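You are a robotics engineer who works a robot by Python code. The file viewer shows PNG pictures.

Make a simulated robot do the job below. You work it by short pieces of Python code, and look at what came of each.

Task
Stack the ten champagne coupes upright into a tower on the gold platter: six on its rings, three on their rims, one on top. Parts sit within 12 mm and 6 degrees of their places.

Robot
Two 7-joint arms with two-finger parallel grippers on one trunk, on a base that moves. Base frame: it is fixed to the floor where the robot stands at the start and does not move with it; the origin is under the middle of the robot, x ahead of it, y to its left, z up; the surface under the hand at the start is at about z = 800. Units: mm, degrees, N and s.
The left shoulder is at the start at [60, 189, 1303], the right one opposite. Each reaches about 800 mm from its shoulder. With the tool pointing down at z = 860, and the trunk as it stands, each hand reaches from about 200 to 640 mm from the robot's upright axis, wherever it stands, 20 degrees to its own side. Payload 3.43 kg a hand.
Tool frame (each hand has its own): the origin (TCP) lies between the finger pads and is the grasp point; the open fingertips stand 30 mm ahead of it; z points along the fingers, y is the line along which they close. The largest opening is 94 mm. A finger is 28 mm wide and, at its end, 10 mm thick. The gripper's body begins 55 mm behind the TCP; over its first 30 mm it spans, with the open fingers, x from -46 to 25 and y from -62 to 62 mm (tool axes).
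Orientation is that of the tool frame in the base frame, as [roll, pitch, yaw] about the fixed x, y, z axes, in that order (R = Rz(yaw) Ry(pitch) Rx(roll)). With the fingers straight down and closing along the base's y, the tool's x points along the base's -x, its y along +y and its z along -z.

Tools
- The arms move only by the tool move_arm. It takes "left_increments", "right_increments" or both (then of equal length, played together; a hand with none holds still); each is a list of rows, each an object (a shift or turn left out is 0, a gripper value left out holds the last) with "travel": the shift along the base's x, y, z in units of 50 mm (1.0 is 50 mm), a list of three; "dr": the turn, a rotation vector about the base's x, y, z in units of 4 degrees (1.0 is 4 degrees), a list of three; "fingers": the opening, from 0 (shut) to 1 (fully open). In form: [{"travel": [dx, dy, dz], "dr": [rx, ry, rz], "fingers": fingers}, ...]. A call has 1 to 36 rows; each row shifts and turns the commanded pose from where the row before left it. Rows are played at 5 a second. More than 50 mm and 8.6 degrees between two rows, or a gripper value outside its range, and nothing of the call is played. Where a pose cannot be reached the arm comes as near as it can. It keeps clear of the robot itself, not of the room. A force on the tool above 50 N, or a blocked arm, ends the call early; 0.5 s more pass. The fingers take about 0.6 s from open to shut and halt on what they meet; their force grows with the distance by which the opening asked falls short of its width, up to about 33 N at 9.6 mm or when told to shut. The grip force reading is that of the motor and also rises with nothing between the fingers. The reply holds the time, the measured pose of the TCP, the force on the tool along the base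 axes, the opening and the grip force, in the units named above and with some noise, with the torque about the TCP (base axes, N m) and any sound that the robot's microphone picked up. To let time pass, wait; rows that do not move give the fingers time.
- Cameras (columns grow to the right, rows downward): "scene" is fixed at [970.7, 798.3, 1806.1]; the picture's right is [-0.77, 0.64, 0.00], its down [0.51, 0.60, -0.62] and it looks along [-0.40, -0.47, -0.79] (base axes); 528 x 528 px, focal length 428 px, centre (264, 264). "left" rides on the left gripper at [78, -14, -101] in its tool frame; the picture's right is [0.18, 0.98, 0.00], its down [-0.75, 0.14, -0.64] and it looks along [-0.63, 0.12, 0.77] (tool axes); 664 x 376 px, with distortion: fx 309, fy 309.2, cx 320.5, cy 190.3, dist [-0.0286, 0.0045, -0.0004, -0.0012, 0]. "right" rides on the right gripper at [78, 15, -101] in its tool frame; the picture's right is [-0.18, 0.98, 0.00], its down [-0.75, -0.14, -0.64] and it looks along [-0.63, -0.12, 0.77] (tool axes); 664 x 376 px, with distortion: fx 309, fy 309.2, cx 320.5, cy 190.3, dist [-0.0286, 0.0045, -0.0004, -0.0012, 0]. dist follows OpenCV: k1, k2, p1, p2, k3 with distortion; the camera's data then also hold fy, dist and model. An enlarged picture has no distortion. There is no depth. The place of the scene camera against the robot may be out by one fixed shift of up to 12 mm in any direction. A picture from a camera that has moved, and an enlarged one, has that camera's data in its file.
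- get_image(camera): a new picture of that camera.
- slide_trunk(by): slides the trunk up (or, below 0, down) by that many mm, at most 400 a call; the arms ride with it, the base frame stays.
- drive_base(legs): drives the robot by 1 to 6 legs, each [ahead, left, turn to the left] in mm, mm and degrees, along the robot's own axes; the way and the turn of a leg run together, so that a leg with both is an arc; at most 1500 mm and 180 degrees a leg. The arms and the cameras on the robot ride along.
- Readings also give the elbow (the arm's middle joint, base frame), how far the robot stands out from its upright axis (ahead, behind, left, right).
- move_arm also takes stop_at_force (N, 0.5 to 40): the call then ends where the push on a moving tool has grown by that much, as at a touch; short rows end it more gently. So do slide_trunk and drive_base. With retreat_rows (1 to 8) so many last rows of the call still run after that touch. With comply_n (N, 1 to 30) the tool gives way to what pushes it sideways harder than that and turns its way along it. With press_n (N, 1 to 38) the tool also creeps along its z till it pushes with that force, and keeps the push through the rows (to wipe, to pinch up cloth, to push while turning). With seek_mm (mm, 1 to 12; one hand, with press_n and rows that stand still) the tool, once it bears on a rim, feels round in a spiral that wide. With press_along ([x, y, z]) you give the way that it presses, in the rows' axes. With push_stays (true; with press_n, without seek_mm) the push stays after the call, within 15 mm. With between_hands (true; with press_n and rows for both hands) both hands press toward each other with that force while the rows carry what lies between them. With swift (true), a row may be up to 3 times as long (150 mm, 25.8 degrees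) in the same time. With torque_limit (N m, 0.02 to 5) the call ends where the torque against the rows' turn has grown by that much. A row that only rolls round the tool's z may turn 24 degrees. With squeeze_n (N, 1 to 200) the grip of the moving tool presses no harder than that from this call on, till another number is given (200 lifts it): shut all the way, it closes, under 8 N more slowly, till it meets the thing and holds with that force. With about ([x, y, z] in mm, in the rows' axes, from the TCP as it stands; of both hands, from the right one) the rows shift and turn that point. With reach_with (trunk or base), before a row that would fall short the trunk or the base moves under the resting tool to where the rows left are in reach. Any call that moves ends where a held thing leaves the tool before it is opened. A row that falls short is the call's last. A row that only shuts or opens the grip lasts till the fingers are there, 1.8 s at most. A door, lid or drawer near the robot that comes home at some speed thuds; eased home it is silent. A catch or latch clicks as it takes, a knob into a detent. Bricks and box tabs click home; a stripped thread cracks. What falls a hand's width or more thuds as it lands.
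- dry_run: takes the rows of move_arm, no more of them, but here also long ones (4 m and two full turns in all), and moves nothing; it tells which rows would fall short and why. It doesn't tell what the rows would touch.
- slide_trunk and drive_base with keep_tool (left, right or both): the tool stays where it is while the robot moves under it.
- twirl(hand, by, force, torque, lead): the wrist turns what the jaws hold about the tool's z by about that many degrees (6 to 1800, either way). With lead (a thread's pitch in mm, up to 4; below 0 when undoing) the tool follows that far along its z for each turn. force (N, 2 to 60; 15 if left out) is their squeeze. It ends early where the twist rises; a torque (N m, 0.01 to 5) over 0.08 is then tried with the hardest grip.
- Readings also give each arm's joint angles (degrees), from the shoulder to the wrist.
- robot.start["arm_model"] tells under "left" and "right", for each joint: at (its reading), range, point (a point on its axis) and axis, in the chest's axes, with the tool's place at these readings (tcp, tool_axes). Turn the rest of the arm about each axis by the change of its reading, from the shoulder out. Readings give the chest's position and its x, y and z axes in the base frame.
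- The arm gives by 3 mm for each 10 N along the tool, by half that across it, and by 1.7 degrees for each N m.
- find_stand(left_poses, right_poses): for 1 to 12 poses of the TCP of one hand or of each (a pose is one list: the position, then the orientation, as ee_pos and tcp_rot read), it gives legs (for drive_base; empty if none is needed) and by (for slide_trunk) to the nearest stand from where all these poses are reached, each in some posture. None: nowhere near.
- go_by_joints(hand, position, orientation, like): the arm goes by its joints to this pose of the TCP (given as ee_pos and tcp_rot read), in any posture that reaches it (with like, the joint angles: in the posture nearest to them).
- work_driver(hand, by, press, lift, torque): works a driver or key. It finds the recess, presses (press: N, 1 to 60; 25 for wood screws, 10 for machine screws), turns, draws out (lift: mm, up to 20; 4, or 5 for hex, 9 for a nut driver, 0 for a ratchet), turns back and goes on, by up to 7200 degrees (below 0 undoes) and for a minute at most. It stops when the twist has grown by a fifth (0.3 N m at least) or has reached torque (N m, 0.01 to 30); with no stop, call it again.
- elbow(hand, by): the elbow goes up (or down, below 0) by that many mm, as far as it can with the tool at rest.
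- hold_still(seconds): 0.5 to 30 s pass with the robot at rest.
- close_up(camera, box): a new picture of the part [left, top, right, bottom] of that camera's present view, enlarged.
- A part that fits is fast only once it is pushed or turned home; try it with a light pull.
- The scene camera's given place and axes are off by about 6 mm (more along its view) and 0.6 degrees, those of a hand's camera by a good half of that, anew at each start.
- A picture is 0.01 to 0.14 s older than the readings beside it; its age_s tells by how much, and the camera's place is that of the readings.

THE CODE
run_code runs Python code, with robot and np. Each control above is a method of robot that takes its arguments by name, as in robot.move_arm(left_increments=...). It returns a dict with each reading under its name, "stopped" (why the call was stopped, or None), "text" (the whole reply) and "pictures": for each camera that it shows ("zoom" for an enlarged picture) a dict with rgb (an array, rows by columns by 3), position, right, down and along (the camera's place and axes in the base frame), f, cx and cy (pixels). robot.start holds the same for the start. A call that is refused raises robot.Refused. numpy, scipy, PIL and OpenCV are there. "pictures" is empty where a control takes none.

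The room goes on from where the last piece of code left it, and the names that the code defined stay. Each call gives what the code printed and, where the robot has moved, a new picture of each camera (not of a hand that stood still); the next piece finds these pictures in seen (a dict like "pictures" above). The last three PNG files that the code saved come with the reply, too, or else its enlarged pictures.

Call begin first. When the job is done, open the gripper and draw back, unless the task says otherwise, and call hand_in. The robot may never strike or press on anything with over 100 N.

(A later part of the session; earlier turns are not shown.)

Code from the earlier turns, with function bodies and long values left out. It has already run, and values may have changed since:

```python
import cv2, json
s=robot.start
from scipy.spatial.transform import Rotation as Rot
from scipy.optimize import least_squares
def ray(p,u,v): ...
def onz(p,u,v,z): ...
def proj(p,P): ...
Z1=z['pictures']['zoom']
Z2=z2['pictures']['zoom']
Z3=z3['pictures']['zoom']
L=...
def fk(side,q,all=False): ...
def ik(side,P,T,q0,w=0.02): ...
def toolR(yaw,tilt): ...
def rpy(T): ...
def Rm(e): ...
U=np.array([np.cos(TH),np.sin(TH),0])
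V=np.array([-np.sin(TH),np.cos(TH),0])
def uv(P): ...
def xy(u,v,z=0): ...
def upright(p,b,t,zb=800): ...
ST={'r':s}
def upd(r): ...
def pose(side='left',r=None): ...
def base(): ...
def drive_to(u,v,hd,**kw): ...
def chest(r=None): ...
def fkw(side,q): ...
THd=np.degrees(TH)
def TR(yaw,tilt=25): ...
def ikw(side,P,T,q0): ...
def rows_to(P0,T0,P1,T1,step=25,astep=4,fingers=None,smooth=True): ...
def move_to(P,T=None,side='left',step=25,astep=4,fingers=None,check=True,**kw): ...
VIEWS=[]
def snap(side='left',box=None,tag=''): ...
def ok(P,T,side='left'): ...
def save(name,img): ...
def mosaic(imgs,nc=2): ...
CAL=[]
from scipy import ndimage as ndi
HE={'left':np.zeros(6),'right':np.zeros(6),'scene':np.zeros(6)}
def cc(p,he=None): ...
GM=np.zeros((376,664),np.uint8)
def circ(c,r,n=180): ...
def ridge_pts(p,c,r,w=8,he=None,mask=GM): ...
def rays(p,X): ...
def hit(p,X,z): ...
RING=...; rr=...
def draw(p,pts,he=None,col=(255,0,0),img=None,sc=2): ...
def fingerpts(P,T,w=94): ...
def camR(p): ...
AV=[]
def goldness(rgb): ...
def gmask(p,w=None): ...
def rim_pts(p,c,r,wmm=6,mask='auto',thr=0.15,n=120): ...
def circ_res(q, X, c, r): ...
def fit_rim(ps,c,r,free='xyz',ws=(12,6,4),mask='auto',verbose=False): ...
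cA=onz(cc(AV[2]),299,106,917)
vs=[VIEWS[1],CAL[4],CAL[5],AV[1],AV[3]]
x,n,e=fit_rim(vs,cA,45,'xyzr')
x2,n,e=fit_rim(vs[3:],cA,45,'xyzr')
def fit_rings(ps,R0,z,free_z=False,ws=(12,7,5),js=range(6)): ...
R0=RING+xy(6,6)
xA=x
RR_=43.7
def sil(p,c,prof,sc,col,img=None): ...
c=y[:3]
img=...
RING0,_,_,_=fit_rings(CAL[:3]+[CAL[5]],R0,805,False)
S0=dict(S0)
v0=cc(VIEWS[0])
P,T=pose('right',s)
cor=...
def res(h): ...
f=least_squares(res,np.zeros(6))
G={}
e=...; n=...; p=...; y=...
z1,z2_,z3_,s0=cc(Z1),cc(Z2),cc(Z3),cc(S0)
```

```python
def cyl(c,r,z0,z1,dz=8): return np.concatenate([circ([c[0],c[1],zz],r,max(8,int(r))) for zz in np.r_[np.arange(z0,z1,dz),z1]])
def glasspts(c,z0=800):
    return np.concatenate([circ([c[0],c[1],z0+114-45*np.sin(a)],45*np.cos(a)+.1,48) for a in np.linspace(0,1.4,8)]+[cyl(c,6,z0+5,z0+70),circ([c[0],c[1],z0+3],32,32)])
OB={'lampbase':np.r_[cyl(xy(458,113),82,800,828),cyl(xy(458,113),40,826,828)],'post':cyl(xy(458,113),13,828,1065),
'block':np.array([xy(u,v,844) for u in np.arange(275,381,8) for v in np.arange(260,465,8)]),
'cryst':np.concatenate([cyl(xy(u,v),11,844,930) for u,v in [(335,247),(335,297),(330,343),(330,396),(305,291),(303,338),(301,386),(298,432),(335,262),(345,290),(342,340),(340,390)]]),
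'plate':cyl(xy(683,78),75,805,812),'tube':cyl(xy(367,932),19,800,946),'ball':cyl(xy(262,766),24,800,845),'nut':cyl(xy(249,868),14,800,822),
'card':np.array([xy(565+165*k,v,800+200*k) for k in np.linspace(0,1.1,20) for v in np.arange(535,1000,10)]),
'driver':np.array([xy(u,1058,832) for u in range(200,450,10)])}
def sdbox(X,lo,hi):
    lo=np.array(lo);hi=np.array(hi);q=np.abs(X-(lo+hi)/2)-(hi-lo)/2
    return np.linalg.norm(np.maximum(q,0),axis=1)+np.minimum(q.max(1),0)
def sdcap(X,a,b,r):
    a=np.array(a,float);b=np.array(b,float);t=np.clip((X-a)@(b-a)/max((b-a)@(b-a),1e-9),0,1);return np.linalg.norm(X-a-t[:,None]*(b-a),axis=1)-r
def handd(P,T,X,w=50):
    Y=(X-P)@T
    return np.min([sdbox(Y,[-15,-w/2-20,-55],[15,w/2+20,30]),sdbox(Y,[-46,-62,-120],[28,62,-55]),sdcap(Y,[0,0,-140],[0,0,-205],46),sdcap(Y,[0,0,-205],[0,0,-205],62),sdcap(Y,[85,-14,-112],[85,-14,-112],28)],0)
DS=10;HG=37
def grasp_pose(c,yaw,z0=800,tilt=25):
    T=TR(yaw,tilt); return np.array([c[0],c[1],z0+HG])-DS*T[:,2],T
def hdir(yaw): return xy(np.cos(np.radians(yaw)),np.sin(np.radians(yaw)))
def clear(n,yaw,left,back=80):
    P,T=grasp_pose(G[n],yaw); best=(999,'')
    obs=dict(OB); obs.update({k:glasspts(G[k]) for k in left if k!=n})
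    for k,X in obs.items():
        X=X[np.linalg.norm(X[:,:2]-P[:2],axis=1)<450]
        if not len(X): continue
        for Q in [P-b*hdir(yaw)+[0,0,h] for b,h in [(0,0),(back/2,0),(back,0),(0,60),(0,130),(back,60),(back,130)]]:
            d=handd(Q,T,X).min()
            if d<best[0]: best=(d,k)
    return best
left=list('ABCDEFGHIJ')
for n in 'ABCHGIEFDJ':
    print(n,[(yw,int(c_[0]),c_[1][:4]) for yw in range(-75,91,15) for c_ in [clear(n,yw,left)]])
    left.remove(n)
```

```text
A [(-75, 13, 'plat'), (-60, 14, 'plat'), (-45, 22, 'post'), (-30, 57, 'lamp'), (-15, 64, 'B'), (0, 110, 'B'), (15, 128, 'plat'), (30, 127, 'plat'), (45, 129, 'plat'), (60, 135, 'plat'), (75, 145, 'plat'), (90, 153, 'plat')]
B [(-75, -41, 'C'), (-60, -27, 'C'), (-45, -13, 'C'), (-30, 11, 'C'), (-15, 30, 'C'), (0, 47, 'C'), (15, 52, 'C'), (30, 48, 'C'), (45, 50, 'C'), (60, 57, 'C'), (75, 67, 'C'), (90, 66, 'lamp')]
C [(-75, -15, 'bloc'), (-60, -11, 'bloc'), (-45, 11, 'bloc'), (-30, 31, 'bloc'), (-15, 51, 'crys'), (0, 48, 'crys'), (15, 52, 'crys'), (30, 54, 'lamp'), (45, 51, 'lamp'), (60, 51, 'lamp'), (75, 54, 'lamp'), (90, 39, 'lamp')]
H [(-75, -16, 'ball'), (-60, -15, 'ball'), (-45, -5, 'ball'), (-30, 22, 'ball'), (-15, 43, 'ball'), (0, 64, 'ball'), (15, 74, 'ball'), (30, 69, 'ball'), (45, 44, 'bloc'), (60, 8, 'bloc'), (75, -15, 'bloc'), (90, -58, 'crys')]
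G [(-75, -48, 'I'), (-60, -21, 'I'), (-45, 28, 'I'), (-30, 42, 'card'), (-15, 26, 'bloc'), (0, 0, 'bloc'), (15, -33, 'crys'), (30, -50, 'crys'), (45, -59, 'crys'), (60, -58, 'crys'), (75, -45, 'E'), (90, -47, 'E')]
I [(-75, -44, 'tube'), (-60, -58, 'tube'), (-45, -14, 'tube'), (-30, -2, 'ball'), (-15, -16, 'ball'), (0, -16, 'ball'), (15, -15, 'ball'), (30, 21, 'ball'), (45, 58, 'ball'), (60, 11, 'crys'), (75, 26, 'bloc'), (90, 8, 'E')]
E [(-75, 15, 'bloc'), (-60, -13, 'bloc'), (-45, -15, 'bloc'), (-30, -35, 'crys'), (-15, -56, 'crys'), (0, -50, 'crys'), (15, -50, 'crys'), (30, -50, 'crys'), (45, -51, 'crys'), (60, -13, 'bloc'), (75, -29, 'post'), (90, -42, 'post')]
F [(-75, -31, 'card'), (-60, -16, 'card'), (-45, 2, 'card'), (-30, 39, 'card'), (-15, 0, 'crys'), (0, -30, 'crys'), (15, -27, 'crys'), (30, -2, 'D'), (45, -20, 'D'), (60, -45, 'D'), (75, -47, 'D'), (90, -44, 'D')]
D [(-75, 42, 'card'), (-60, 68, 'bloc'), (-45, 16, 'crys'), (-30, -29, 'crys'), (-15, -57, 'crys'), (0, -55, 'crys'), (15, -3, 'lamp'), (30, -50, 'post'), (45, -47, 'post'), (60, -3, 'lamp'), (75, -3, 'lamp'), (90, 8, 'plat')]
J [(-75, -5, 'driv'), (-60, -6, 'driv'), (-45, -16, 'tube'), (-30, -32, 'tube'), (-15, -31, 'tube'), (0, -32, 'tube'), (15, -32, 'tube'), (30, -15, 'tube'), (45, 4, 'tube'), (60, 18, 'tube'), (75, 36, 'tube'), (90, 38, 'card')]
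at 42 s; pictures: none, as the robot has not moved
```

```python
QN=np.array([50,55,25,65,-65,-50,-148.]);QP=np.array([10,55,25,65,65,-50,148.])
def chestpose(u,v,hd,z):
    return xy(u,v,z),Rot.from_euler('z',hd+THd,degrees=True).as_matrix()
def stand(P,T,sign,hd=-30,umax=-130,rel=48,reach=450,dz=150,zmin=1060):
    W=P-205*T[:,2]; w=uv(W); yaw=np.degrees(np.arctan2(T[:,2]@V,T[:,2]@U))
    h=np.radians(hd); so=np.array([58.6*np.cos(h)-188.3*np.sin(h),58.6*np.sin(h)+188.3*np.cos(h)])
    def f(x):
        d=w[:2]-(x+so); a=np.degrees(np.arctan2(d[1],d[0]))
        return [((a-yaw)*(-sign)-rel)/10,(np.linalg.norm(d)-reach)/30]
    x=least_squares(f,[umax-50,w[1]-so[1]],bounds=([-700,-900],[umax,1200])).x
    return x[0],x[1],hd,max(zmin,W[2]+dz)
def test_stand(st,poses,sign,left=()):
    c,A=chestpose(*st); q=QN if sign<0 else QP
    obs=dict(OB);obs.update({k:glasspts(G[k]) for k in left}); 
    for P,T in poses:
        q,e=ik('left',A.T@(P-c),A.T@T,q); pts=c+fk('left',q,True)[2]@A.T
        dm=min((min(sdcap(X,pts[5],pts[4],52).min(),sdcap(X,pts[4],pts[3],55).min(),sdcap(X,pts[3],pts[2],60).min()),k) for k,X in obs.items())
        print('   ',q.round().astype(int),round(e,1),'arm clr',int(dm[0]),dm[1])
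YAW={'A':-20,'C':-15,'B':-20,'H':-10,'G':-32,'I':45,'J':78,'E':-86,'F':-30,'D':-62}
left=list('ABCDEFGHIJ')
for n in 'ACBHGIJEFD':
    yw=YAW[n];sg=1 if yw>20 else -1
    P,T=grasp_pose(G[n],yw); st=stand(P,T,sg); print(n,np.round(st),clear(n,yw,left)); left.remove(n)
    test_stand(st,[(P,T),(P-80*hdir(yw),T),(P-80*hdir(yw)+[0,0,150],T)],sg,left)
for j in (0,3,5):
    P,T=grasp_pose(RING0[j],-25,805); st=stand(P,T,-1); print(j,np.round(st)); test_stand(st,[(P,T),(P-80*hdir(-25),T),(P-80*hdir(-25)+[0,0,150],T)],-1,'BC')
```

```text
A [-130. -363.  -30. 1078.] (np.float64(56.76676184136055), 'B')
    [  44   67   19   54  -59  -37 -143] 0.0 arm clr 120 lampbase
    [  50   54   31   69  -54  -46 -156] 0.0 arm clr 64 B
    [  50   34   24   82  -66  -40 -140] 0.0 arm clr 128 post
C [-431. -178.  -30. 1078.] (np.float64(49.710435742372155), 'B')
    [  63   55   29   68  -63  -49 -152] 0.0 arm clr 157 block
    [  72   48   35   78  -66  -56 -161] 0.0 arm clr 224 block
    [  72   27   28   91  -77  -51 -143] 0.0 arm clr 271 cryst
B [-434. -271.  -30. 1078.] (np.float64(66.89677998215278), 'lampbase')
    [  58   55   29   68  -63  -49 -152] 0.0 arm clr 211 block
    [  67   48   35   78  -66  -56 -161] 0.0 arm clr 249 block
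    [  67   27   28   91  -77  -51 -143] 0.0 arm clr 301 cryst
H [-403.  248.  -30. 1078.] (np.float64(50.35198609612541), 'ball')
    [  68   55   29   68  -63  -49 -152] 0.0 arm clr 139 ball
    [  77   47   35   78  -66  -56 -161] 0.0 arm clr 199 ball
    [  77   27   28   91  -77  -51 -143] 0.0 arm clr 280 ball
G [-250.  367.  -30. 1078.] (np.float64(41.765148311176034), 'card')
    [  46   55   29   68  -63  -49 -152] 0.0 arm clr 82 I
    [  55   48   35   78  -66  -56 -161] 0.0 arm clr 59 ball
    [  55   27   28   91  -77  -51 -143] 0.0 arm clr 181 I
I [-279.  504.  -30. 1078.] (np.float64(58.50517698244066), 'ball')
    [ 27  55  29  68  63 -49 152] 0.0 arm clr 107 ball
    [ 18  48  35  78  66 -56 161] 0.0 arm clr 69 cryst
    [ 18  27  28  91  77 -51 143] 0.0 arm clr 139 cryst
J [-130.  397.  -30. 1078.] (np.float64(40.443962030518975), 'tube')
    [ 55  58  26  66  70 -50 149] 0.0 arm clr 119 ball
    [ 46  50  32  75  73 -56 157] 0.0 arm clr 136 ball
    [ 46  30  26  88  83 -53 140] 0.0 arm clr 226 cryst
E [-130.  613.  -30. 1078.] (np.float64(35.92216339685535), 'block')
    [   8   65   20   60  -85  -55 -140] 0.0 arm clr 102 card
    [  17   59   25   67  -89  -60 -147] 0.0 arm clr 107 card
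    [  17   39   20   79  -96  -61 -132] 0.0 arm clr 202 card
F [-130.  239.  -30. 1078.] (np.float64(39.724621330137786), 'card')
    [  42   62   24   61  -62  -43 -147] 0.0 arm clr 78 cryst
    [  49   51   32   73  -61  -51 -157] 0.0 arm clr 53 block
    [  49   31   25   86  -72  -46 -141] 0.0 arm clr 146 cryst
D [-130.  330.  -30. 1078.] (np.float64(68.52473399909694), 'lampbase')
    [  23   70   16   54  -81  -49 -135] 0.0 arm clr 80 cryst
    [  31   61   23   65  -81  -55 -145] 0.0 arm clr 85 block
    [  31   41   18   76  -90  -54 -130] 0.0 arm clr 164 cryst
0 [-167. -464.  -30. 1083.]
    [  53   55   29   68  -63  -49 -152] 0.0 arm clr 95 B
    [  62   48   35   78  -66  -56 -161] 0.0 arm clr 36 B
    [  62   27   28   91  -77  -51 -143] 0.0 arm clr 137 B
3 [-326. -562.  -30. 1083.]
    [  53   55   29   68  -63  -49 -152] 0.0 arm clr 169 B
    [  62   48   35   78  -66  -56 -161] 0.0 arm clr 164 B
    [  62   27   28   91  -77  -51 -143] 0.0 arm clr 222 B
5 [-332. -375.  -30. 1083.]
    [  53   55   29   68  -63  -49 -152] 0.0 arm clr 3 B
    [  62   48   35   78  -66  -56 -161] 0.0 arm clr 46 B
    [  62   27   28   91  -77  -51 -143] 0.0 arm clr 142 B
at 42 s; pictures: none, as the robot has not moved
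```

```python
def tri(obs):
    A_=np.zeros((3,3));b=np.zeros(3)
    for p,px in obs:
        q=cc(p);d=ray(q,*px);M=np.eye(3)-np.outer(d,d);A_+=M;b+=M@q['position']
    return np.linalg.solve(A_,b)
print('sill',uv(tri([(AV[0],(519,14)),(AV[2],(602,19))])),uv(tri([(AV[0],(511,28)),(AV[2],(589,34))])),'corner',uv(tri([(AV[0],(411,63)),(AV[2],(449,68))])))
def trunk_to(z,**kw):
    d=z-chest()[0][2]
    if abs(d)>3: upd(robot.slide_trunk(by=float(d),**kw))
SAFE=1135
def go_stand(st,P,T,safe=SAFE,**kw):
    """hand must already be at the safe height; ends with TCP above P at safe height"""
    assert pose()[0][2]>safe-12
    c1,A1=chestpose(*st); up=safe-P[2]
    pr=A1.T@(P-c1);Tr=A1.T@T
    trunk_to(max(st[3]+up,chest()[0][2]))
    c0,A0=chest(); Pa=c0+A0@pr; Ta=A0@Tr; Pa[2]=safe
    p0,T0=pose(); Pb=c1+A1@(A0.T@(p0-c0))
    Tfix=lambda X: toolR(np.degrees(np.arctan2(X[1,2],X[0,2])),25)
    first=uv(Pa)[0]<uv(Pb)[0]
    if first:
        assert uv(Pa)[0]<680 and ok(Pa,Tfix(Ta)); move_to(Pa,Tfix(Ta),**kw)
    else: assert uv(Pb)[0]<690
    r=drive_to(*st[:3]); 
    if r['stopped']: raise Exception('drive stopped')
    b,h=base()
    if np.linalg.norm(b-st[:2])>25: drive_to(*st[:3])
    Pc=np.r_[P[:2],safe]; assert ok(Pc,T); move_to(Pc,T,**kw)
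def rep(): 
    r=ST['r'];P,T=pose();print('tcp',uv(P),'yaw',round(np.degrees(np.arctan2(T[:,2]@V,T[:,2]@U)),1),'tilt',round(np.degrees(np.arcsin(-T[2,2])),1),'roll',round(np.degrees(np.arcsin(T[2,1])),1),'q',np.round(r['left_joint angles']).astype(int),'w',r['left_grip_width'],r['left_finger_force'],'F',r['left_wrist_force'],'base',base(),'chest',r['chest position'][2])
G['A']=np.r_[xA[:2],913];YAW['A']=-15
n='A';yw=YAW[n];Pg,T=grasp_pose(G[n],yw);st=stand(Pg,T,-1);print(st)
move_to(xy(480,-170,1050),TR(-20)); upd(robot.slide_trunk(by=SAFE-pose()[0][2]));rep()
Pl=Pg-80*hdir(yw)+[0,0,150]
go_stand(st,Pl,T);rep()
upd(robot.slide_trunk(by=Pl[2]-pose()[0][2]));rep()
p=snap(box=[180,20,440,200]);y,nn,e=fit_rim([p],G[n],RR_,'xyz');print(uv(y[:3]),nn,e)
save('a.png',draw(p,circ(y[:3],RR_),sc=1))
```

```text
sill [ 805.6 -559.4  943.1] [ 804.9 -563.1  920.6] corner [ 862.8 -449.1  798.1]
(np.float64(-130.00000000000003), np.float64(-399.7933904872057), -30, np.float64(1077.8629262742502))
tcp [ 481.9 -171.1 1134.9] yaw -19.7 tilt 25.1 roll 0.0 q [  29   52   21   67  -75  -45 -136] w 94.0 0.1 F [-0.7, 0.3, -1.0] base (array([-183.1, -528.7]), np.float64(-0.1)) chest 1293.9
tcp [ 600.2 -144.6 1133.6] yaw -15.1 tilt 24.9 roll 0.0 q [  53   40   32   75  -56  -42 -151] w 94.0 0.1 F [-0.4, 0.2, 0.0] base (array([-129. , -403.7]), np.float64(-29.9)) chest 1294.4
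tcp [ 601.  -144.9  992.5] yaw -15.0 tilt 24.9 roll -0.0 q [  53   40   32   75  -56  -42 -150] w 94.0 0.1 F [-0.1, -0.4, 0.8] base (array([-129. , -403.7]), np.float64(-29.9)) chest 1150.7
[ 685.9 -171.1  911.8] 120 0.14007170721557705
at 54 s; pictures: scene, right, left, a.png
```

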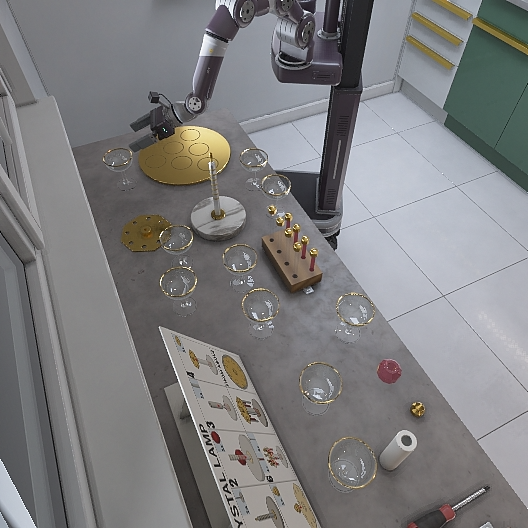

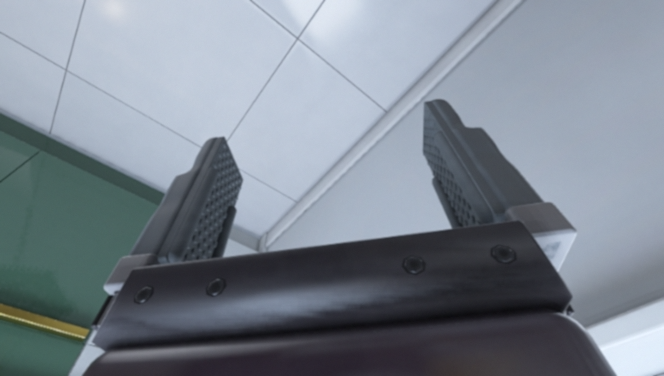

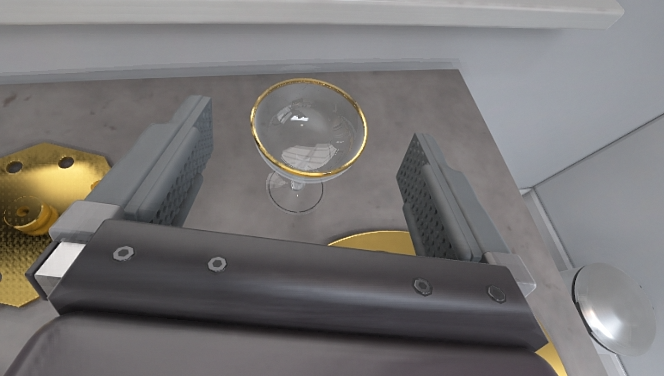

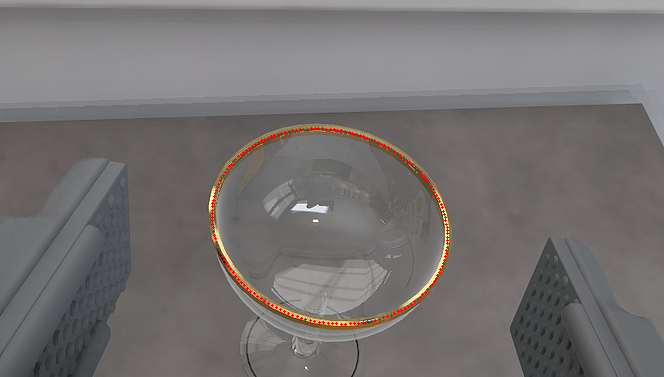

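```python
G[n]=y[:3];Pg,T=grasp_pose(G[n],yw,z0=y[2]-112.5)
print(uv(Pg))
trunk_to(1078)
Pp=Pg-80*hdir(yw)
assert ok(Pp,T); move_to(Pp,T,step=15,fingers=0.6); rep()
def model_overlay(p,c,sc=2,img=None,col=(255,0,0)):
    img=draw(p,circ(c,RR_,90),sc=sc,img=img,col=col)
    img=draw(p,circ([c[0],c[1],c[2]-111],31.5,60),sc=sc,img=img,col=(0,255,0))
    return draw(p,[[c[0],c[1],c[2]-h] for h in range(45,112,4)],sc=sc,img=img,col=(0,0,255))
p=snap();save('a.png',model_overlay(p,G[n]))
robot.close_up(camera='scene',box=[80,90,220,230])
save('b.png',snap('scene',box=[80,90,220,230])['rgb'])
```

```text
[ 677.2 -168.8  840.5]
tcp [ 599.4 -150.4  839.2] yaw -15.1 tilt 24.9 roll 0.0 q [  52   52   35   66  -51  -46 -158] w 56.0 0.0 F [0.2, -0.9, -1.0] base (array([-129. , -403.7]), np.float64(-29.9)) chest 1079.8
at 57 s; pictures: scene, right, left, a.png, b.png
```

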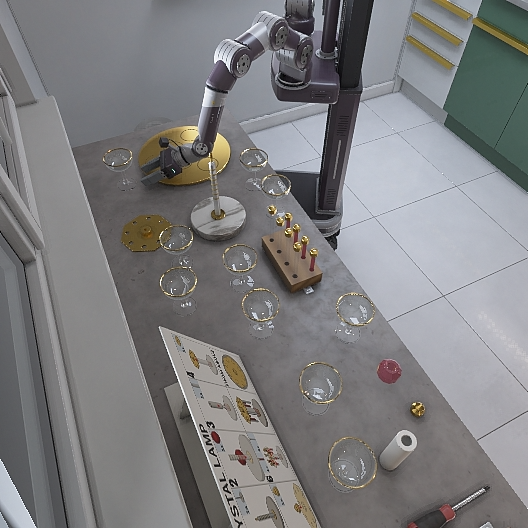

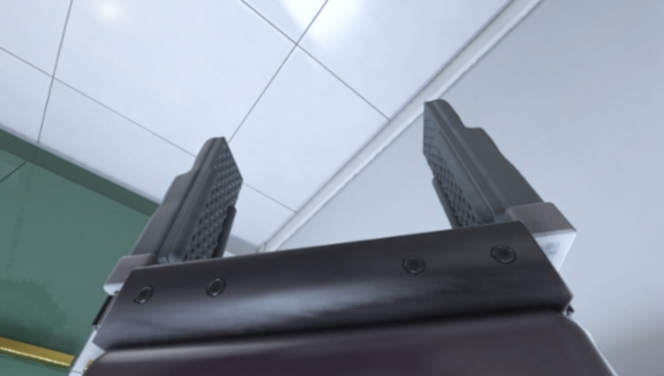

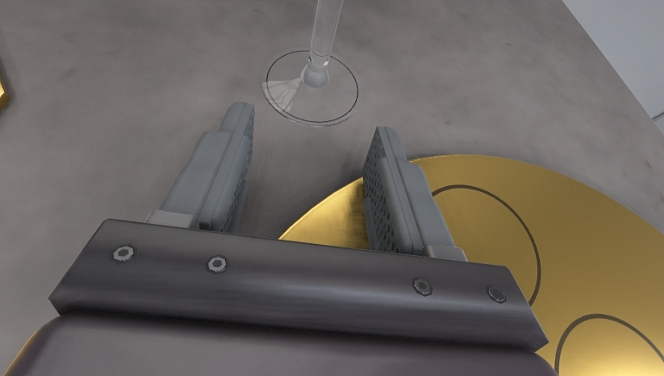

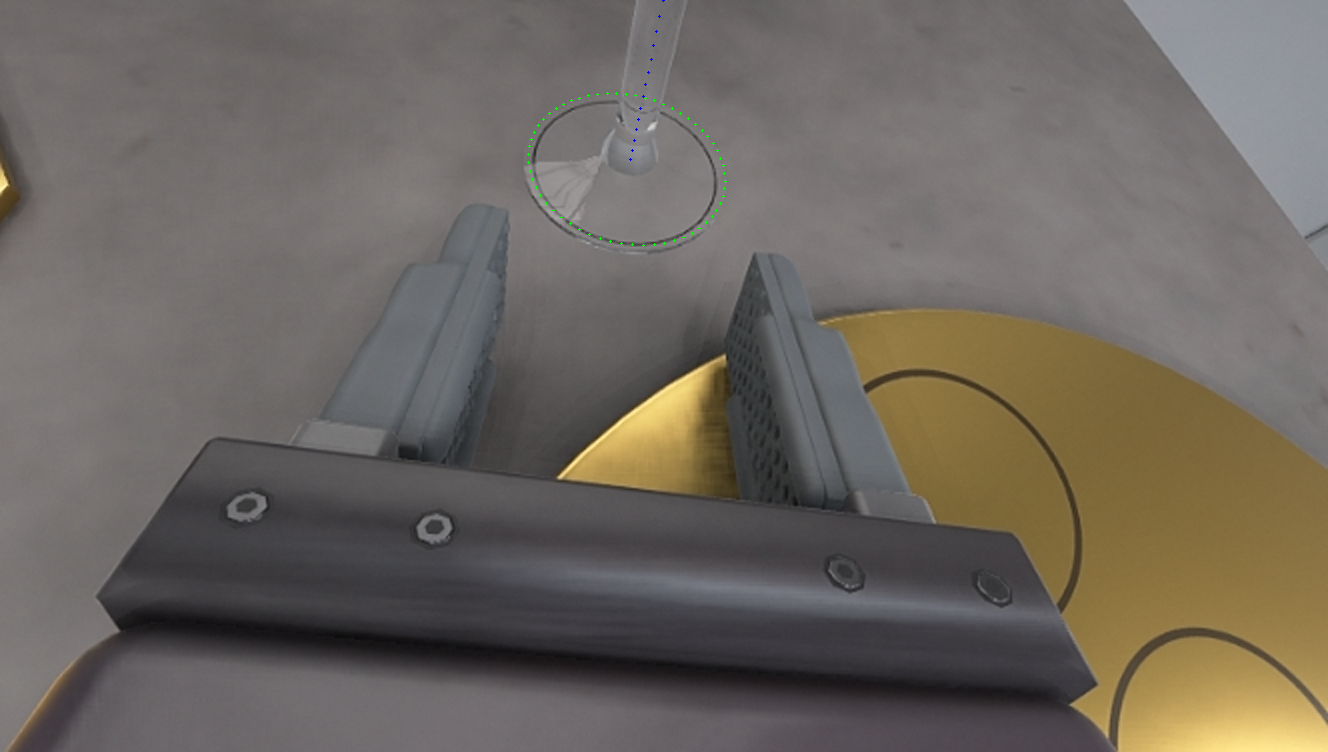

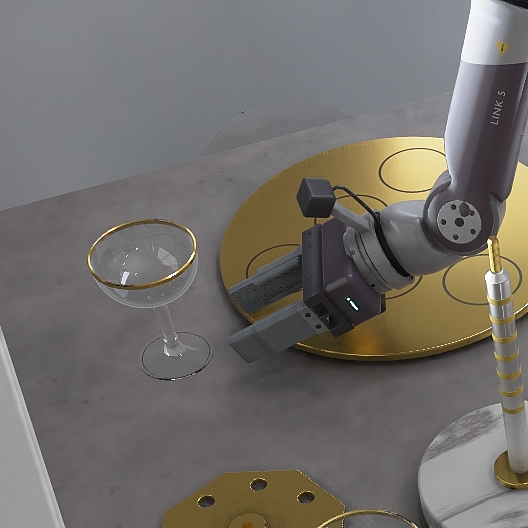

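```python
move_to(Pg-30*hdir(yw),T,step=10);rep()
p1=snap();s1=snap('scene',box=[90,120,190,220])
y1=fit_rim([p1],G[n],RR_,'xyz',ws=(6,5,4));print(y1 and (uv(y1[0][:3]),y1[1:]))
save('a.png',model_overlay(p1,G[n]));save('b.png',s1['rgb'])
```

```text
tcp [ 649.6 -160.8  840.2] yaw -15.0 tilt 24.9 roll 0.0 q [  49   60   28   57  -53  -39 -150] w 56.0 0.1 F [0.5, 0.3, 0.0] base (array([-129. , -403.7]), np.float64(-29.9)) chest 1079.8
(array([ 687.7, -171. ,  909.1]), (27, np.float64(0.1480388742141656)))
at 59 s; pictures: scene, left, a.png, b.png
```

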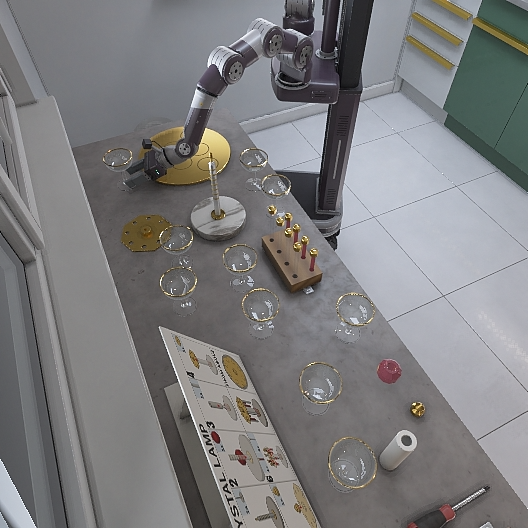

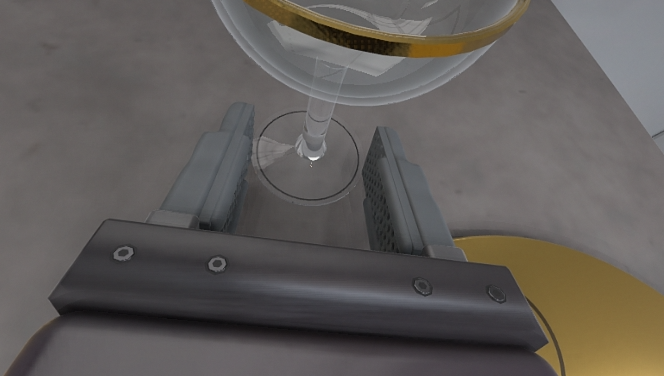

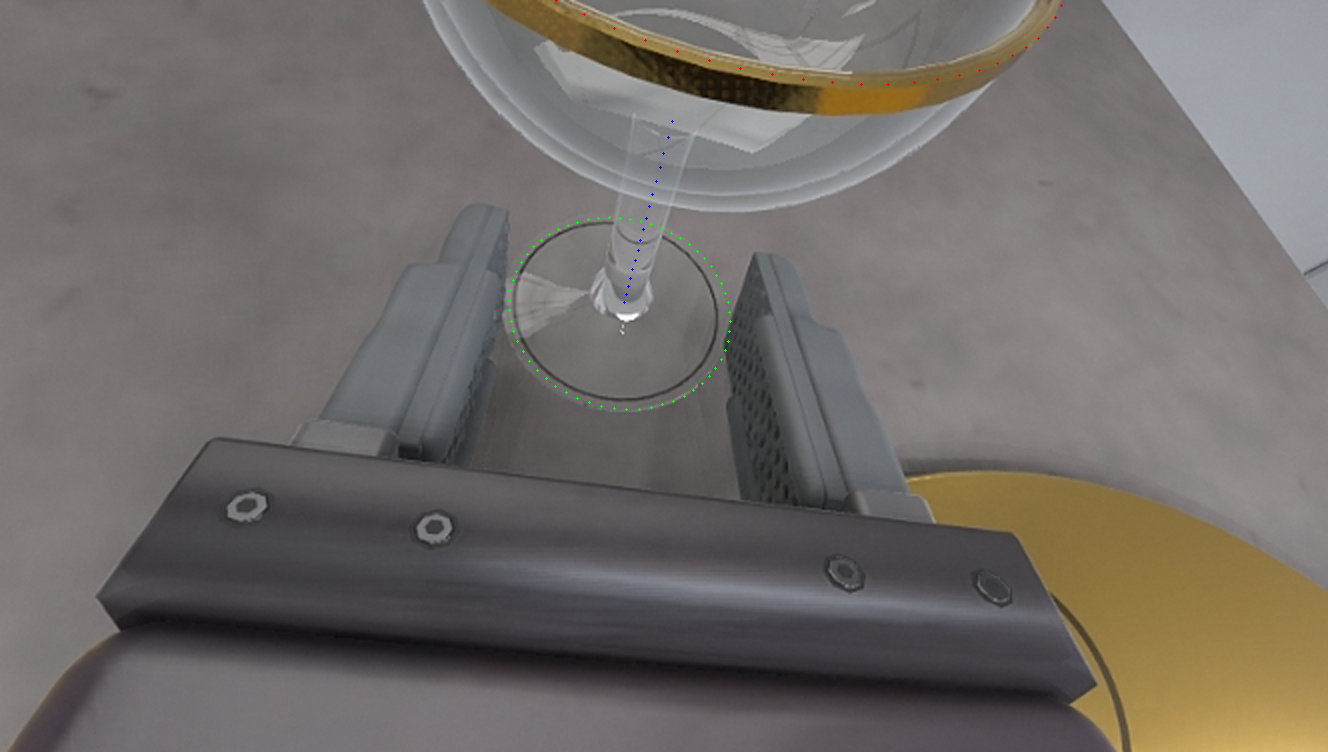

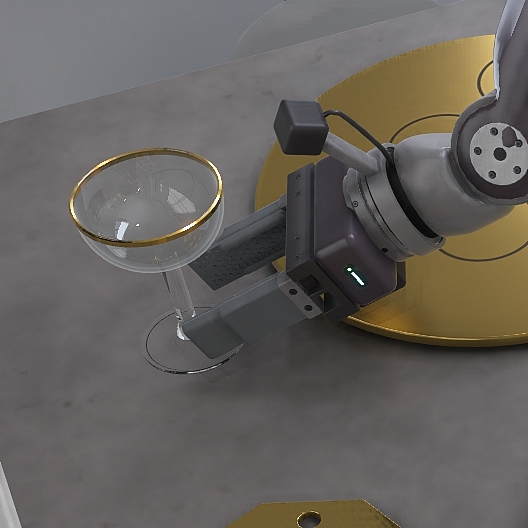

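```python
def finger_mask(p,w):
    q=cc(p);P,T=p['tcp'];H,W=p['rgb'].shape[:2];m=np.zeros((H,W),np.uint8)
    # use the picture's own camera place for the tool
    P=p['position']-T@np.array([78,-14,-101.])
    def box(lo,hi):
        pts=np.array([[a,b,c] for a in(lo[0],hi[0]) for b in(lo[1],hi[1]) for c in(lo[2],hi[2])],float)
        q2=dict(q);X=proj(q2,P+pts@T.T);cv2.fillConvexPoly(m,cv2.convexHull(X.round().astype(np.int32)),1)
    for sg in(1,-1):
        box([-15,sg*(w/2-1),5],[15,sg*(w/2+11),31]);box([-15,sg*(w/2-2),-55],[16,sg*(w/2+17),11])
    box([-30,-55,-70],[29,55,-53])
    yy,xx=np.mgrid[:H,:W]
    if p.get('dist') is None: X=(xx-p['cx'])/p['f']*309+320.5;Y=(yy-p['cy'])/p['f']*309+190.3
    else: X,Y=xx,yy
    m[Y>218+(X-105)*0.117-3]=1
    return m
def fit_dark(p,c,r,free='xy',ws=(10,6,5),mask=None):
    x=np.r_[c,r].astype(float); idx=['xyzr'.index(k) for k in free];q=cc(p)
    for w in ws:
        X=ridge_pts(p,x[:3],x[3],w=w,mask=mask)
        if len(X)<6: return None
        def res(y):
            xx=x.copy();xx[idx]=y;Pp,k=hit(q,X,xx[2]);return np.linalg.norm(Pp[:,:2]-xx[:2],axis=1)-xx[3]
        f=least_squares(res,x[idx],loss='cauchy',f_scale=0.3);x[idx]=f.x
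    return x,len(X),np.median(np.abs(f.fun))
for pp in (p,p1):
    for zz in (800,802):
        y,nn,e=fit_dark(pp,[*G[n][:2],zz],28.5,'xyr',mask=finger_mask(pp,56));print(uv(y[:3]),y[3].round(2),nn,round(e,2))
y,nn,e=fit_dark(p1,[*G[n][:2],800],28.5,'xyr',mask=finger_mask(p1,56))
def tool_of(p):
    P,T=p['tcp']; return p['position']-T@np.array([78,-14,-101.]),T
print('tcp by cam',uv(tool_of(p1)[0]),uv(p1['tcp'][0]))
Pg,T=grasp_pose(y,yw,z0=799.3); Pg=Pg+(p1['tcp'][0]-tool_of(p1)[0])*[1,1,0]
move_to(Pg,T,step=8);rep();print(uv(Pg))
p2=snap();s2=snap('scene',box=[90,120,190,220])
y2=fit_rim([p2],G[n],RR_,'xyz',ws=(6,5,4),mask=None);print(uv(y2[0][:3]),y2[1:])
y3=fit_dark(p2,y[:3],y[3],mask=finger_mask(p2,56));print(uv(y3[0][:3]),y3[1:])
P_,T_=tool_of(p2);print('stem in tool',T_.T@(np.r_[y3[0][:2],837]-P_))
img=model_overlay(p2,y2[0][:3]);img[cv2.resize(finger_mask(p2,56),None,fx=2,fy=2)>0,2]=255
save('a.png',img);save('b.png',s2['rgb'])
```

```text
[ 684.9 -170.2  800. ] 29.27 80 0.13
[ 683.  -169.6  802. ] 28.87 80 0.12
[ 686.8 -169.9  800. ] 29.14 67 0.07
[ 685.6 -169.4  802. ] 28.74 67 0.07
tcp by cam [ 650.  -159.3  839.3] [ 649.6 -160.8  840.2]
tcp [ 677.9 -169.   839.6] yaw -15.1 tilt 25.4 roll -0.0 q [  47   66   23   52  -57  -35 -144] w 56.0 0.0 F [0.7, 0.2, -0.4] base (array([-129. , -403.7]), np.float64(-29.9)) chest 1079.8
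[ 677.6 -169.   840.5]
[ 687.  -171.6  908.8] (56, np.float64(0.14776989916350816))
[ 689.6 -172.5  800. ] (14, np.float64(0.26660278011475746))
stem in tool [ 4.57838035  1.1682152  12.68707007]
at 61 s; pictures: scene, left, a.png, b.png
```

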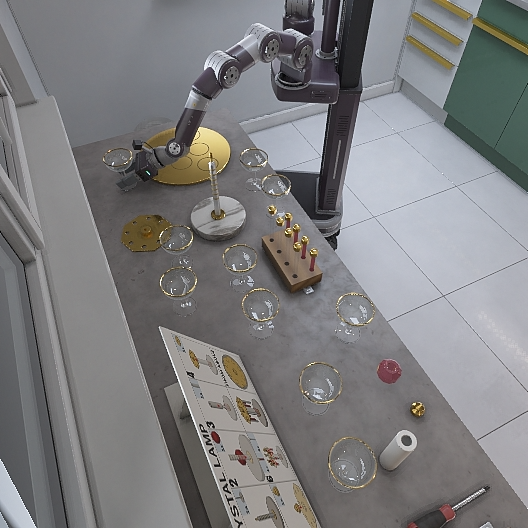

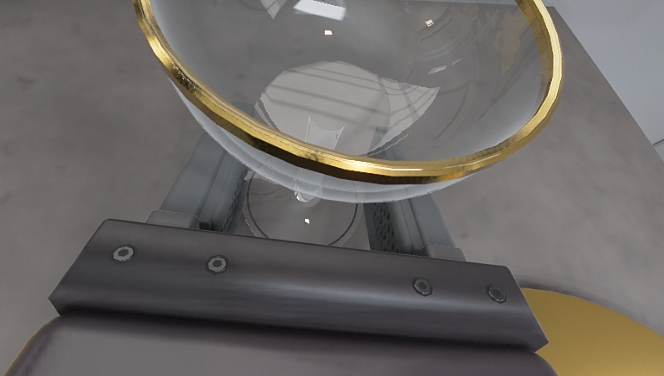

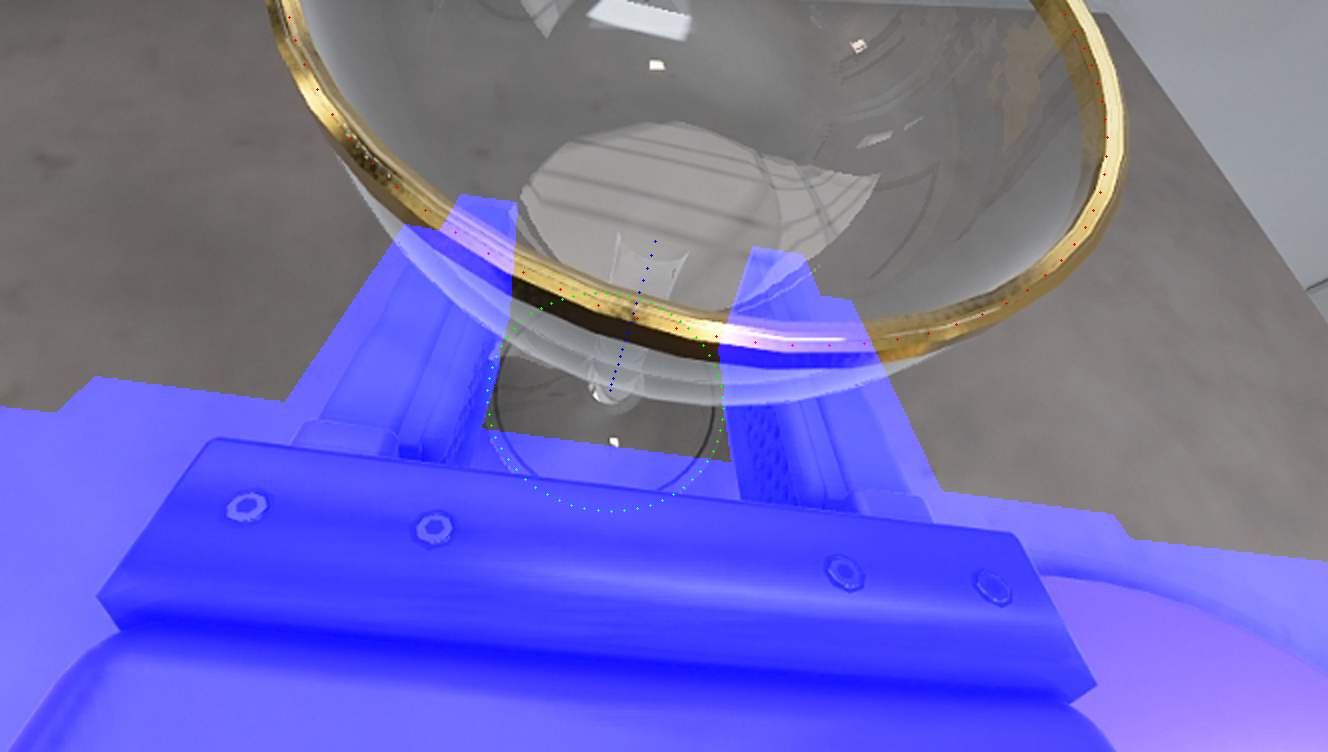

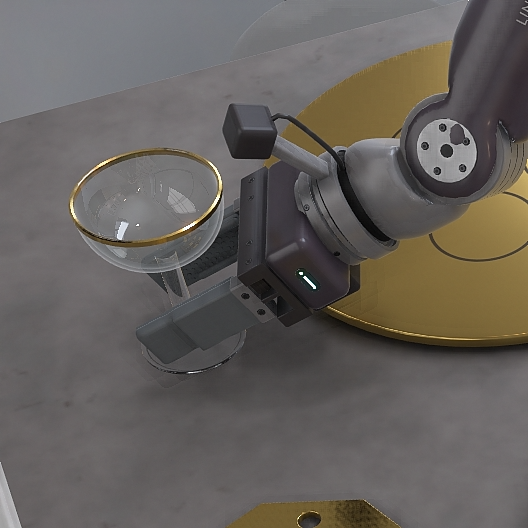

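```python
def grip(f,n=2,**kw): return upd(robot.move_arm(left_increments=[{'fingers':f}]*n,**kw))
RR_=44.3
def held(p=None,c0=None):
    p=p or snap();P_,T_=tool_of(p)
    c0=P_+T_@(HELD if c0 is None else c0)
    y,nn,e=fit_rim([p],c0,RR_,'xyz',ws=(6,4,3.5),mask=None)
    return T_.T@(y[:3]-P_),nn,round(e,2)
P_,T_=tool_of(p2);HELD=T_.T@(y2[0][:3]-P_);print(held(p2))
grip(0.25); 
r=grip(0,3,squeeze_n=15);rep();p3=snap();print(held(p3))
f0=upd(robot.hold_still(seconds=1.0))['left_wrist_force']
Pgr,Tgr=pose()
move_to(Pgr+[0,0,25],step=6);rep()
f1=upd(robot.hold_still(seconds=1.5))['left_wrist_force'];print(f0,f1)
p4=snap();print(held(p4))
save('a.png',mosaic([p2['rgb'],p3['rgb'],p4['rgb']]));save('b.png',snap('scene',box=[90,120,190,220])['rgb'])
```

```text
(array([ 68.20676025,   1.09259215, -19.55147232]), 56, np.float64(0.16))
tcp [ 677.1 -168.4  839.6] yaw -15.0 tilt 25.3 roll 0.0 q [  47   66   23   52  -57  -35 -144] w 15.1 15.6 F [0.1, -0.2, 0.1] base (array([-129. , -403.7]), np.float64(-29.9)) chest 1079.8
(array([ 68.52028815,   0.78440746, -19.17017977]), 56, np.float64(0.17))
tcp [ 678.4 -169.5  865.9] yaw -15.2 tilt 25.3 roll 0.2 q [  47   62   23   55  -58  -34 -142] w 12.3 13.5 F [0.5, 0.6, -0.9] base (array([-129. , -403.7]), np.float64(-29.9)) chest 1079.8
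[-0.1, -0.3, 0.7] [-0.4, -0.4, -0.8]
(array([56.65352166,  0.19392302, -8.91506696]), 70, np.float64(0.27))
at 68 s; pictures: scene, left, a.png, b.png
```

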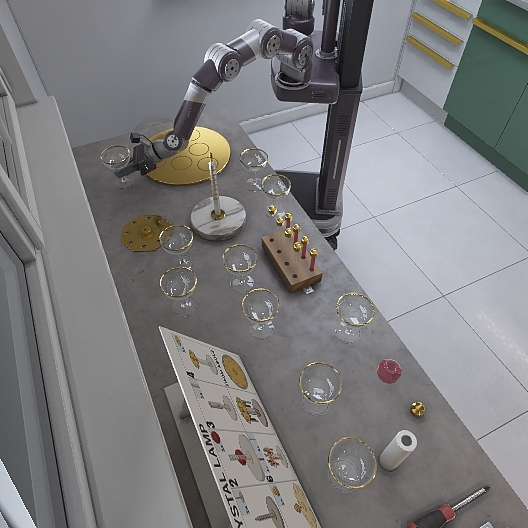

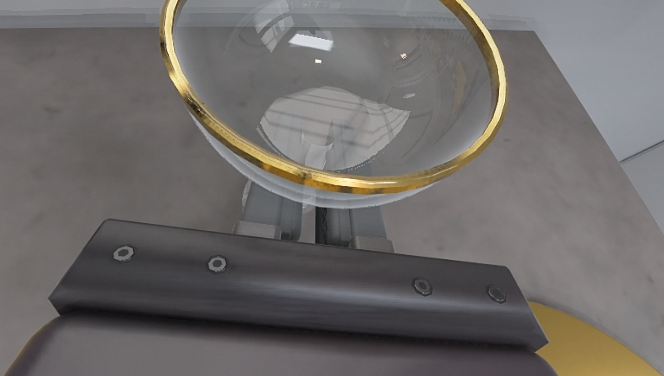

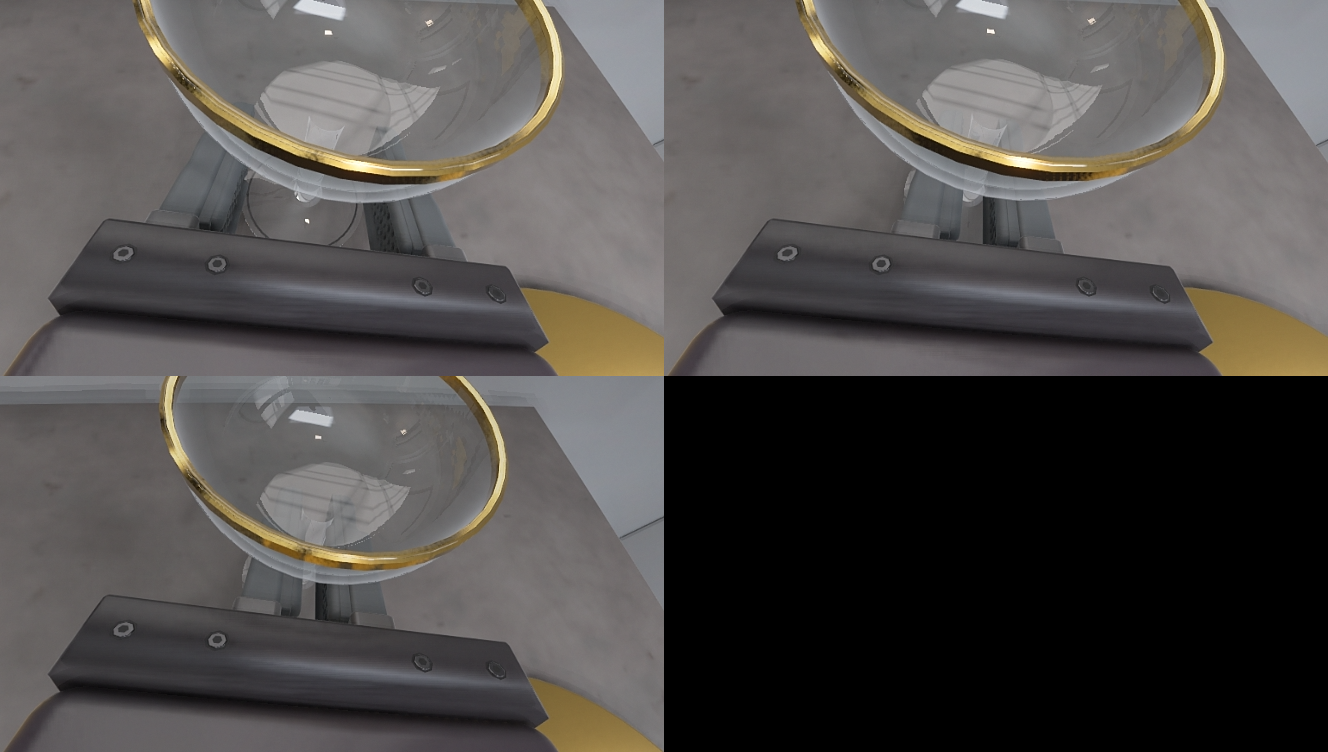

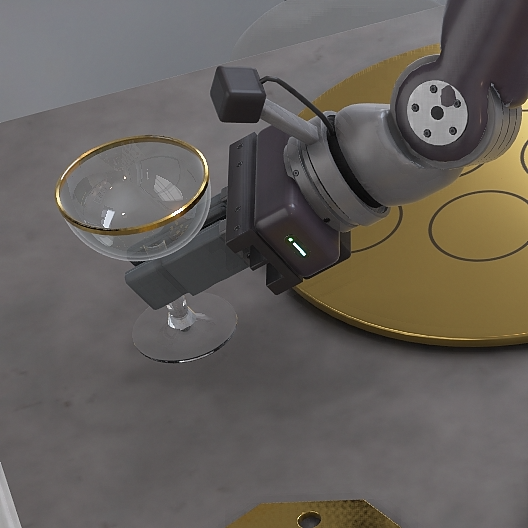

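```python
print(upd(robot.hold_still(seconds=1.0))['text'])
print(held(None,np.array([56.6,0.2,-8.9])))
r=upd(robot.move_arm(left_increments=[{'travel':[0,0,-1/50]}]*14,stop_at_force=2.5));rep();print(r['text'][:600])
p5=snap();print(held(p5,np.array([56.6,0.2,-8.9])))
save('b.png',snap('scene',box=[90,120,190,220])['rgb'])
```

```text
time_s: 68.5
left_ee_pos: [604.7, -350.9, 865.6]
left_tcp_rot: [179.8, -64.5, -30.9]
left_wrist_force: [0.2, -0.3, -0.9]
left_mean force: [0.12, -0.08, -1.34]
left_moment: [0.04, -0.01, -0.02]
left_grip_width: 12.3
left_finger_force: 13.4
left_joint angles: [46.9, 61.6, 22.8, 54.6, -58.2, -34.5, -141.9]
left_elbow: [239.0, -257.2, 1135.3]
right_ee_pos: [-586.8, -699.5, 955.2]
right_tcp_rot: [179.8, -0.1, 34.3]
right_wrist_force: [0.7, 0.8, 0.4]
right_mean force: [0.0, -0.19, -0.16]
right_moment: [0.03, -0.05, 0.02]
right_grip_width: 93.8
right_finger_force: 0.0
right_joint angles: [100.2, 7.0, 20.7, 117.1, 0.4, 35.4, -0.8]
right_elbow: [-432.0, -596.6, 1360.4]
trunk travel left (down, up): [-651.0, 339.0]
robot x, y, heading: [-235.9, -352.1, -46.0]
stands out: [620.0, 241.0, 642.0, 540.0]
chest position: [-236.6, -352.5, 1079.8]
chest axes: [[0.6956, -0.7184, -0.0007], [0.7184, 0.6956, -0.0006], [0.0009, -0.0001, 1.0]]
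(array([56.66978374,  0.19189195, -8.91483799]), 70, np.float64(0.25))
STOPPED: stopped in row 13 (left hand): the force on the tool changed by as much as was asked; the commanded pose now lies on the row's line, as far along as the tool got
tcp [ 677.3 -169.2  855.3] yaw -15.2 tilt 25.3 roll 0.1 q [  47   63   23   54  -58  -35 -143] w 12.3 13.4 F [-0.5, 0.5, -0.4] base (array([-129. , -403.7]), np.float64(-29.9)) chest 1079.8
time_s: 71.5
left_ee_pos: [603.8, -350.4, 855.3]
left_tcp_rot: [179.7, -64.7, -31.0]
left_wrist_force: [-0.5, 0.5, -0.4]
left_moment: [-0.03, -0.04, -0.02]
left_grip_width: 12.3
left_finger_force: 13.4
left_joint angles: [47.0, 63.1, 23.0, 53.5, -57.6, -34.8, -142.7]
left_elbow: [242.3, -258.2, 1125.8]
right_ee_pos: [-587.1, -699.5, 955.1]
right_tcp_rot: [179.8, -0.1, 34.3]
right_wrist_force: [-0.2, 0.0, -0.6]
right_moment: [0.03, 0.02, 0.04]
right_grip_width: 93.8
right_finger_force: 0.0
right_joint angles: [100.2, 7.0, 20.7, 117.1, 0.4, 35.4, -0.8]
right_elbow: [-432.0, -596.6, 1360.4]
left 
(array([56.64168469,  0.07234412, -9.1767503 ]), 70, np.float64(0.23))
at 72 s; pictures: scene, left, b.png
```

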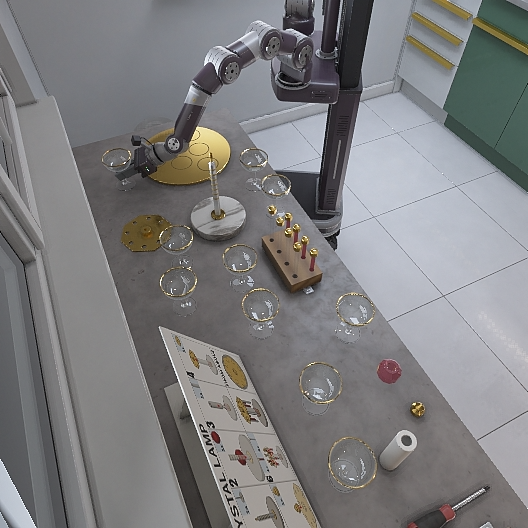

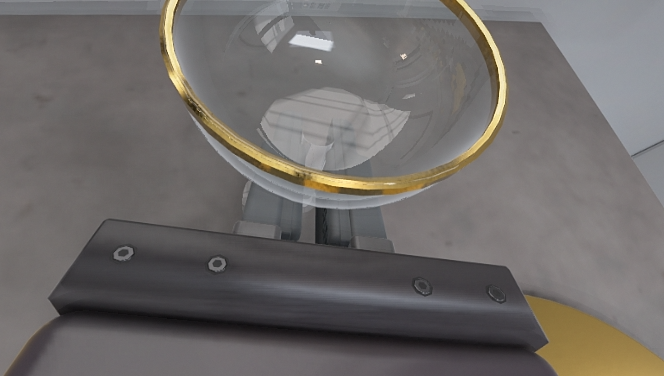

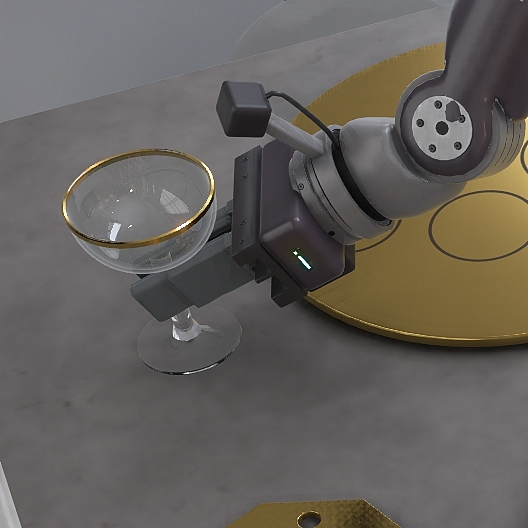

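```python
upd(robot.move_arm(left_increments=[{'fingers':f} for f in (0.17,0.2,0.25,0.3,0.3)]));rep()
P,T=pose();move_to(np.r_[P[:2],843.5],TR(yw),step=5);rep()
p6=snap();h=held(p6,np.array([65,0.5,-16.]));print(h)
t0=ST['r']['time_s']
r=grip(0,1,squeeze_n=20);print(r['time_s']-t0,r['left_grip_width'],r['left_finger_force'])
for i in range(6):
    r=upd(robot.hold_still(seconds=0.5));print(round(r['time_s']-t0,1),r['left_grip_width'],r['left_finger_force'],r['left_mean force'])
p7=snap();print(held(p7,h[0]))
save('b.png',snap('scene',box=[100,140,170,210])['rgb'])
```

```text
tcp [ 677.9 -169.5  855.2] yaw -14.8 tilt 25.4 roll 0.1 q [  47   63   23   53  -58  -35 -142] w 28.4 0.0 F [-0.1, -0.3, 0.8] base (array([-129. , -403.7]), np.float64(-29.9)) chest 1079.8
tcp [ 676.2 -169.2  842.9] yaw -14.9 tilt 25.0 roll -0.2 q [  47   65   24   52  -56  -36 -145] w 28.4 0.1 F [0.7, -0.3, -0.5] base (array([-129. , -403.7]), np.float64(-29.9)) chest 1079.8
(array([ 66.83482955,   0.25763636, -15.29680986]), 58, np.float64(0.17))
1.0 12.0 13.3
1.5 11.9 19.4 [0.11, -0.41, 0.03]
2.0 11.7 19.9 [0.23, -0.84, 0.05]
2.5 11.7 19.3 [-0.42, -0.73, 0.25]
3.0 11.7 19.2 [-0.42, -0.76, 0.01]
3.6 11.7 19.6 [0.1, -0.41, -0.34]
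4.1 11.7 19.9 [0.28, -0.6, 0.25]
(array([ 66.80385751,   0.17234239, -13.62229931]), 56, np.float64(0.17))
at 78 s; pictures: scene, left, b.png
```

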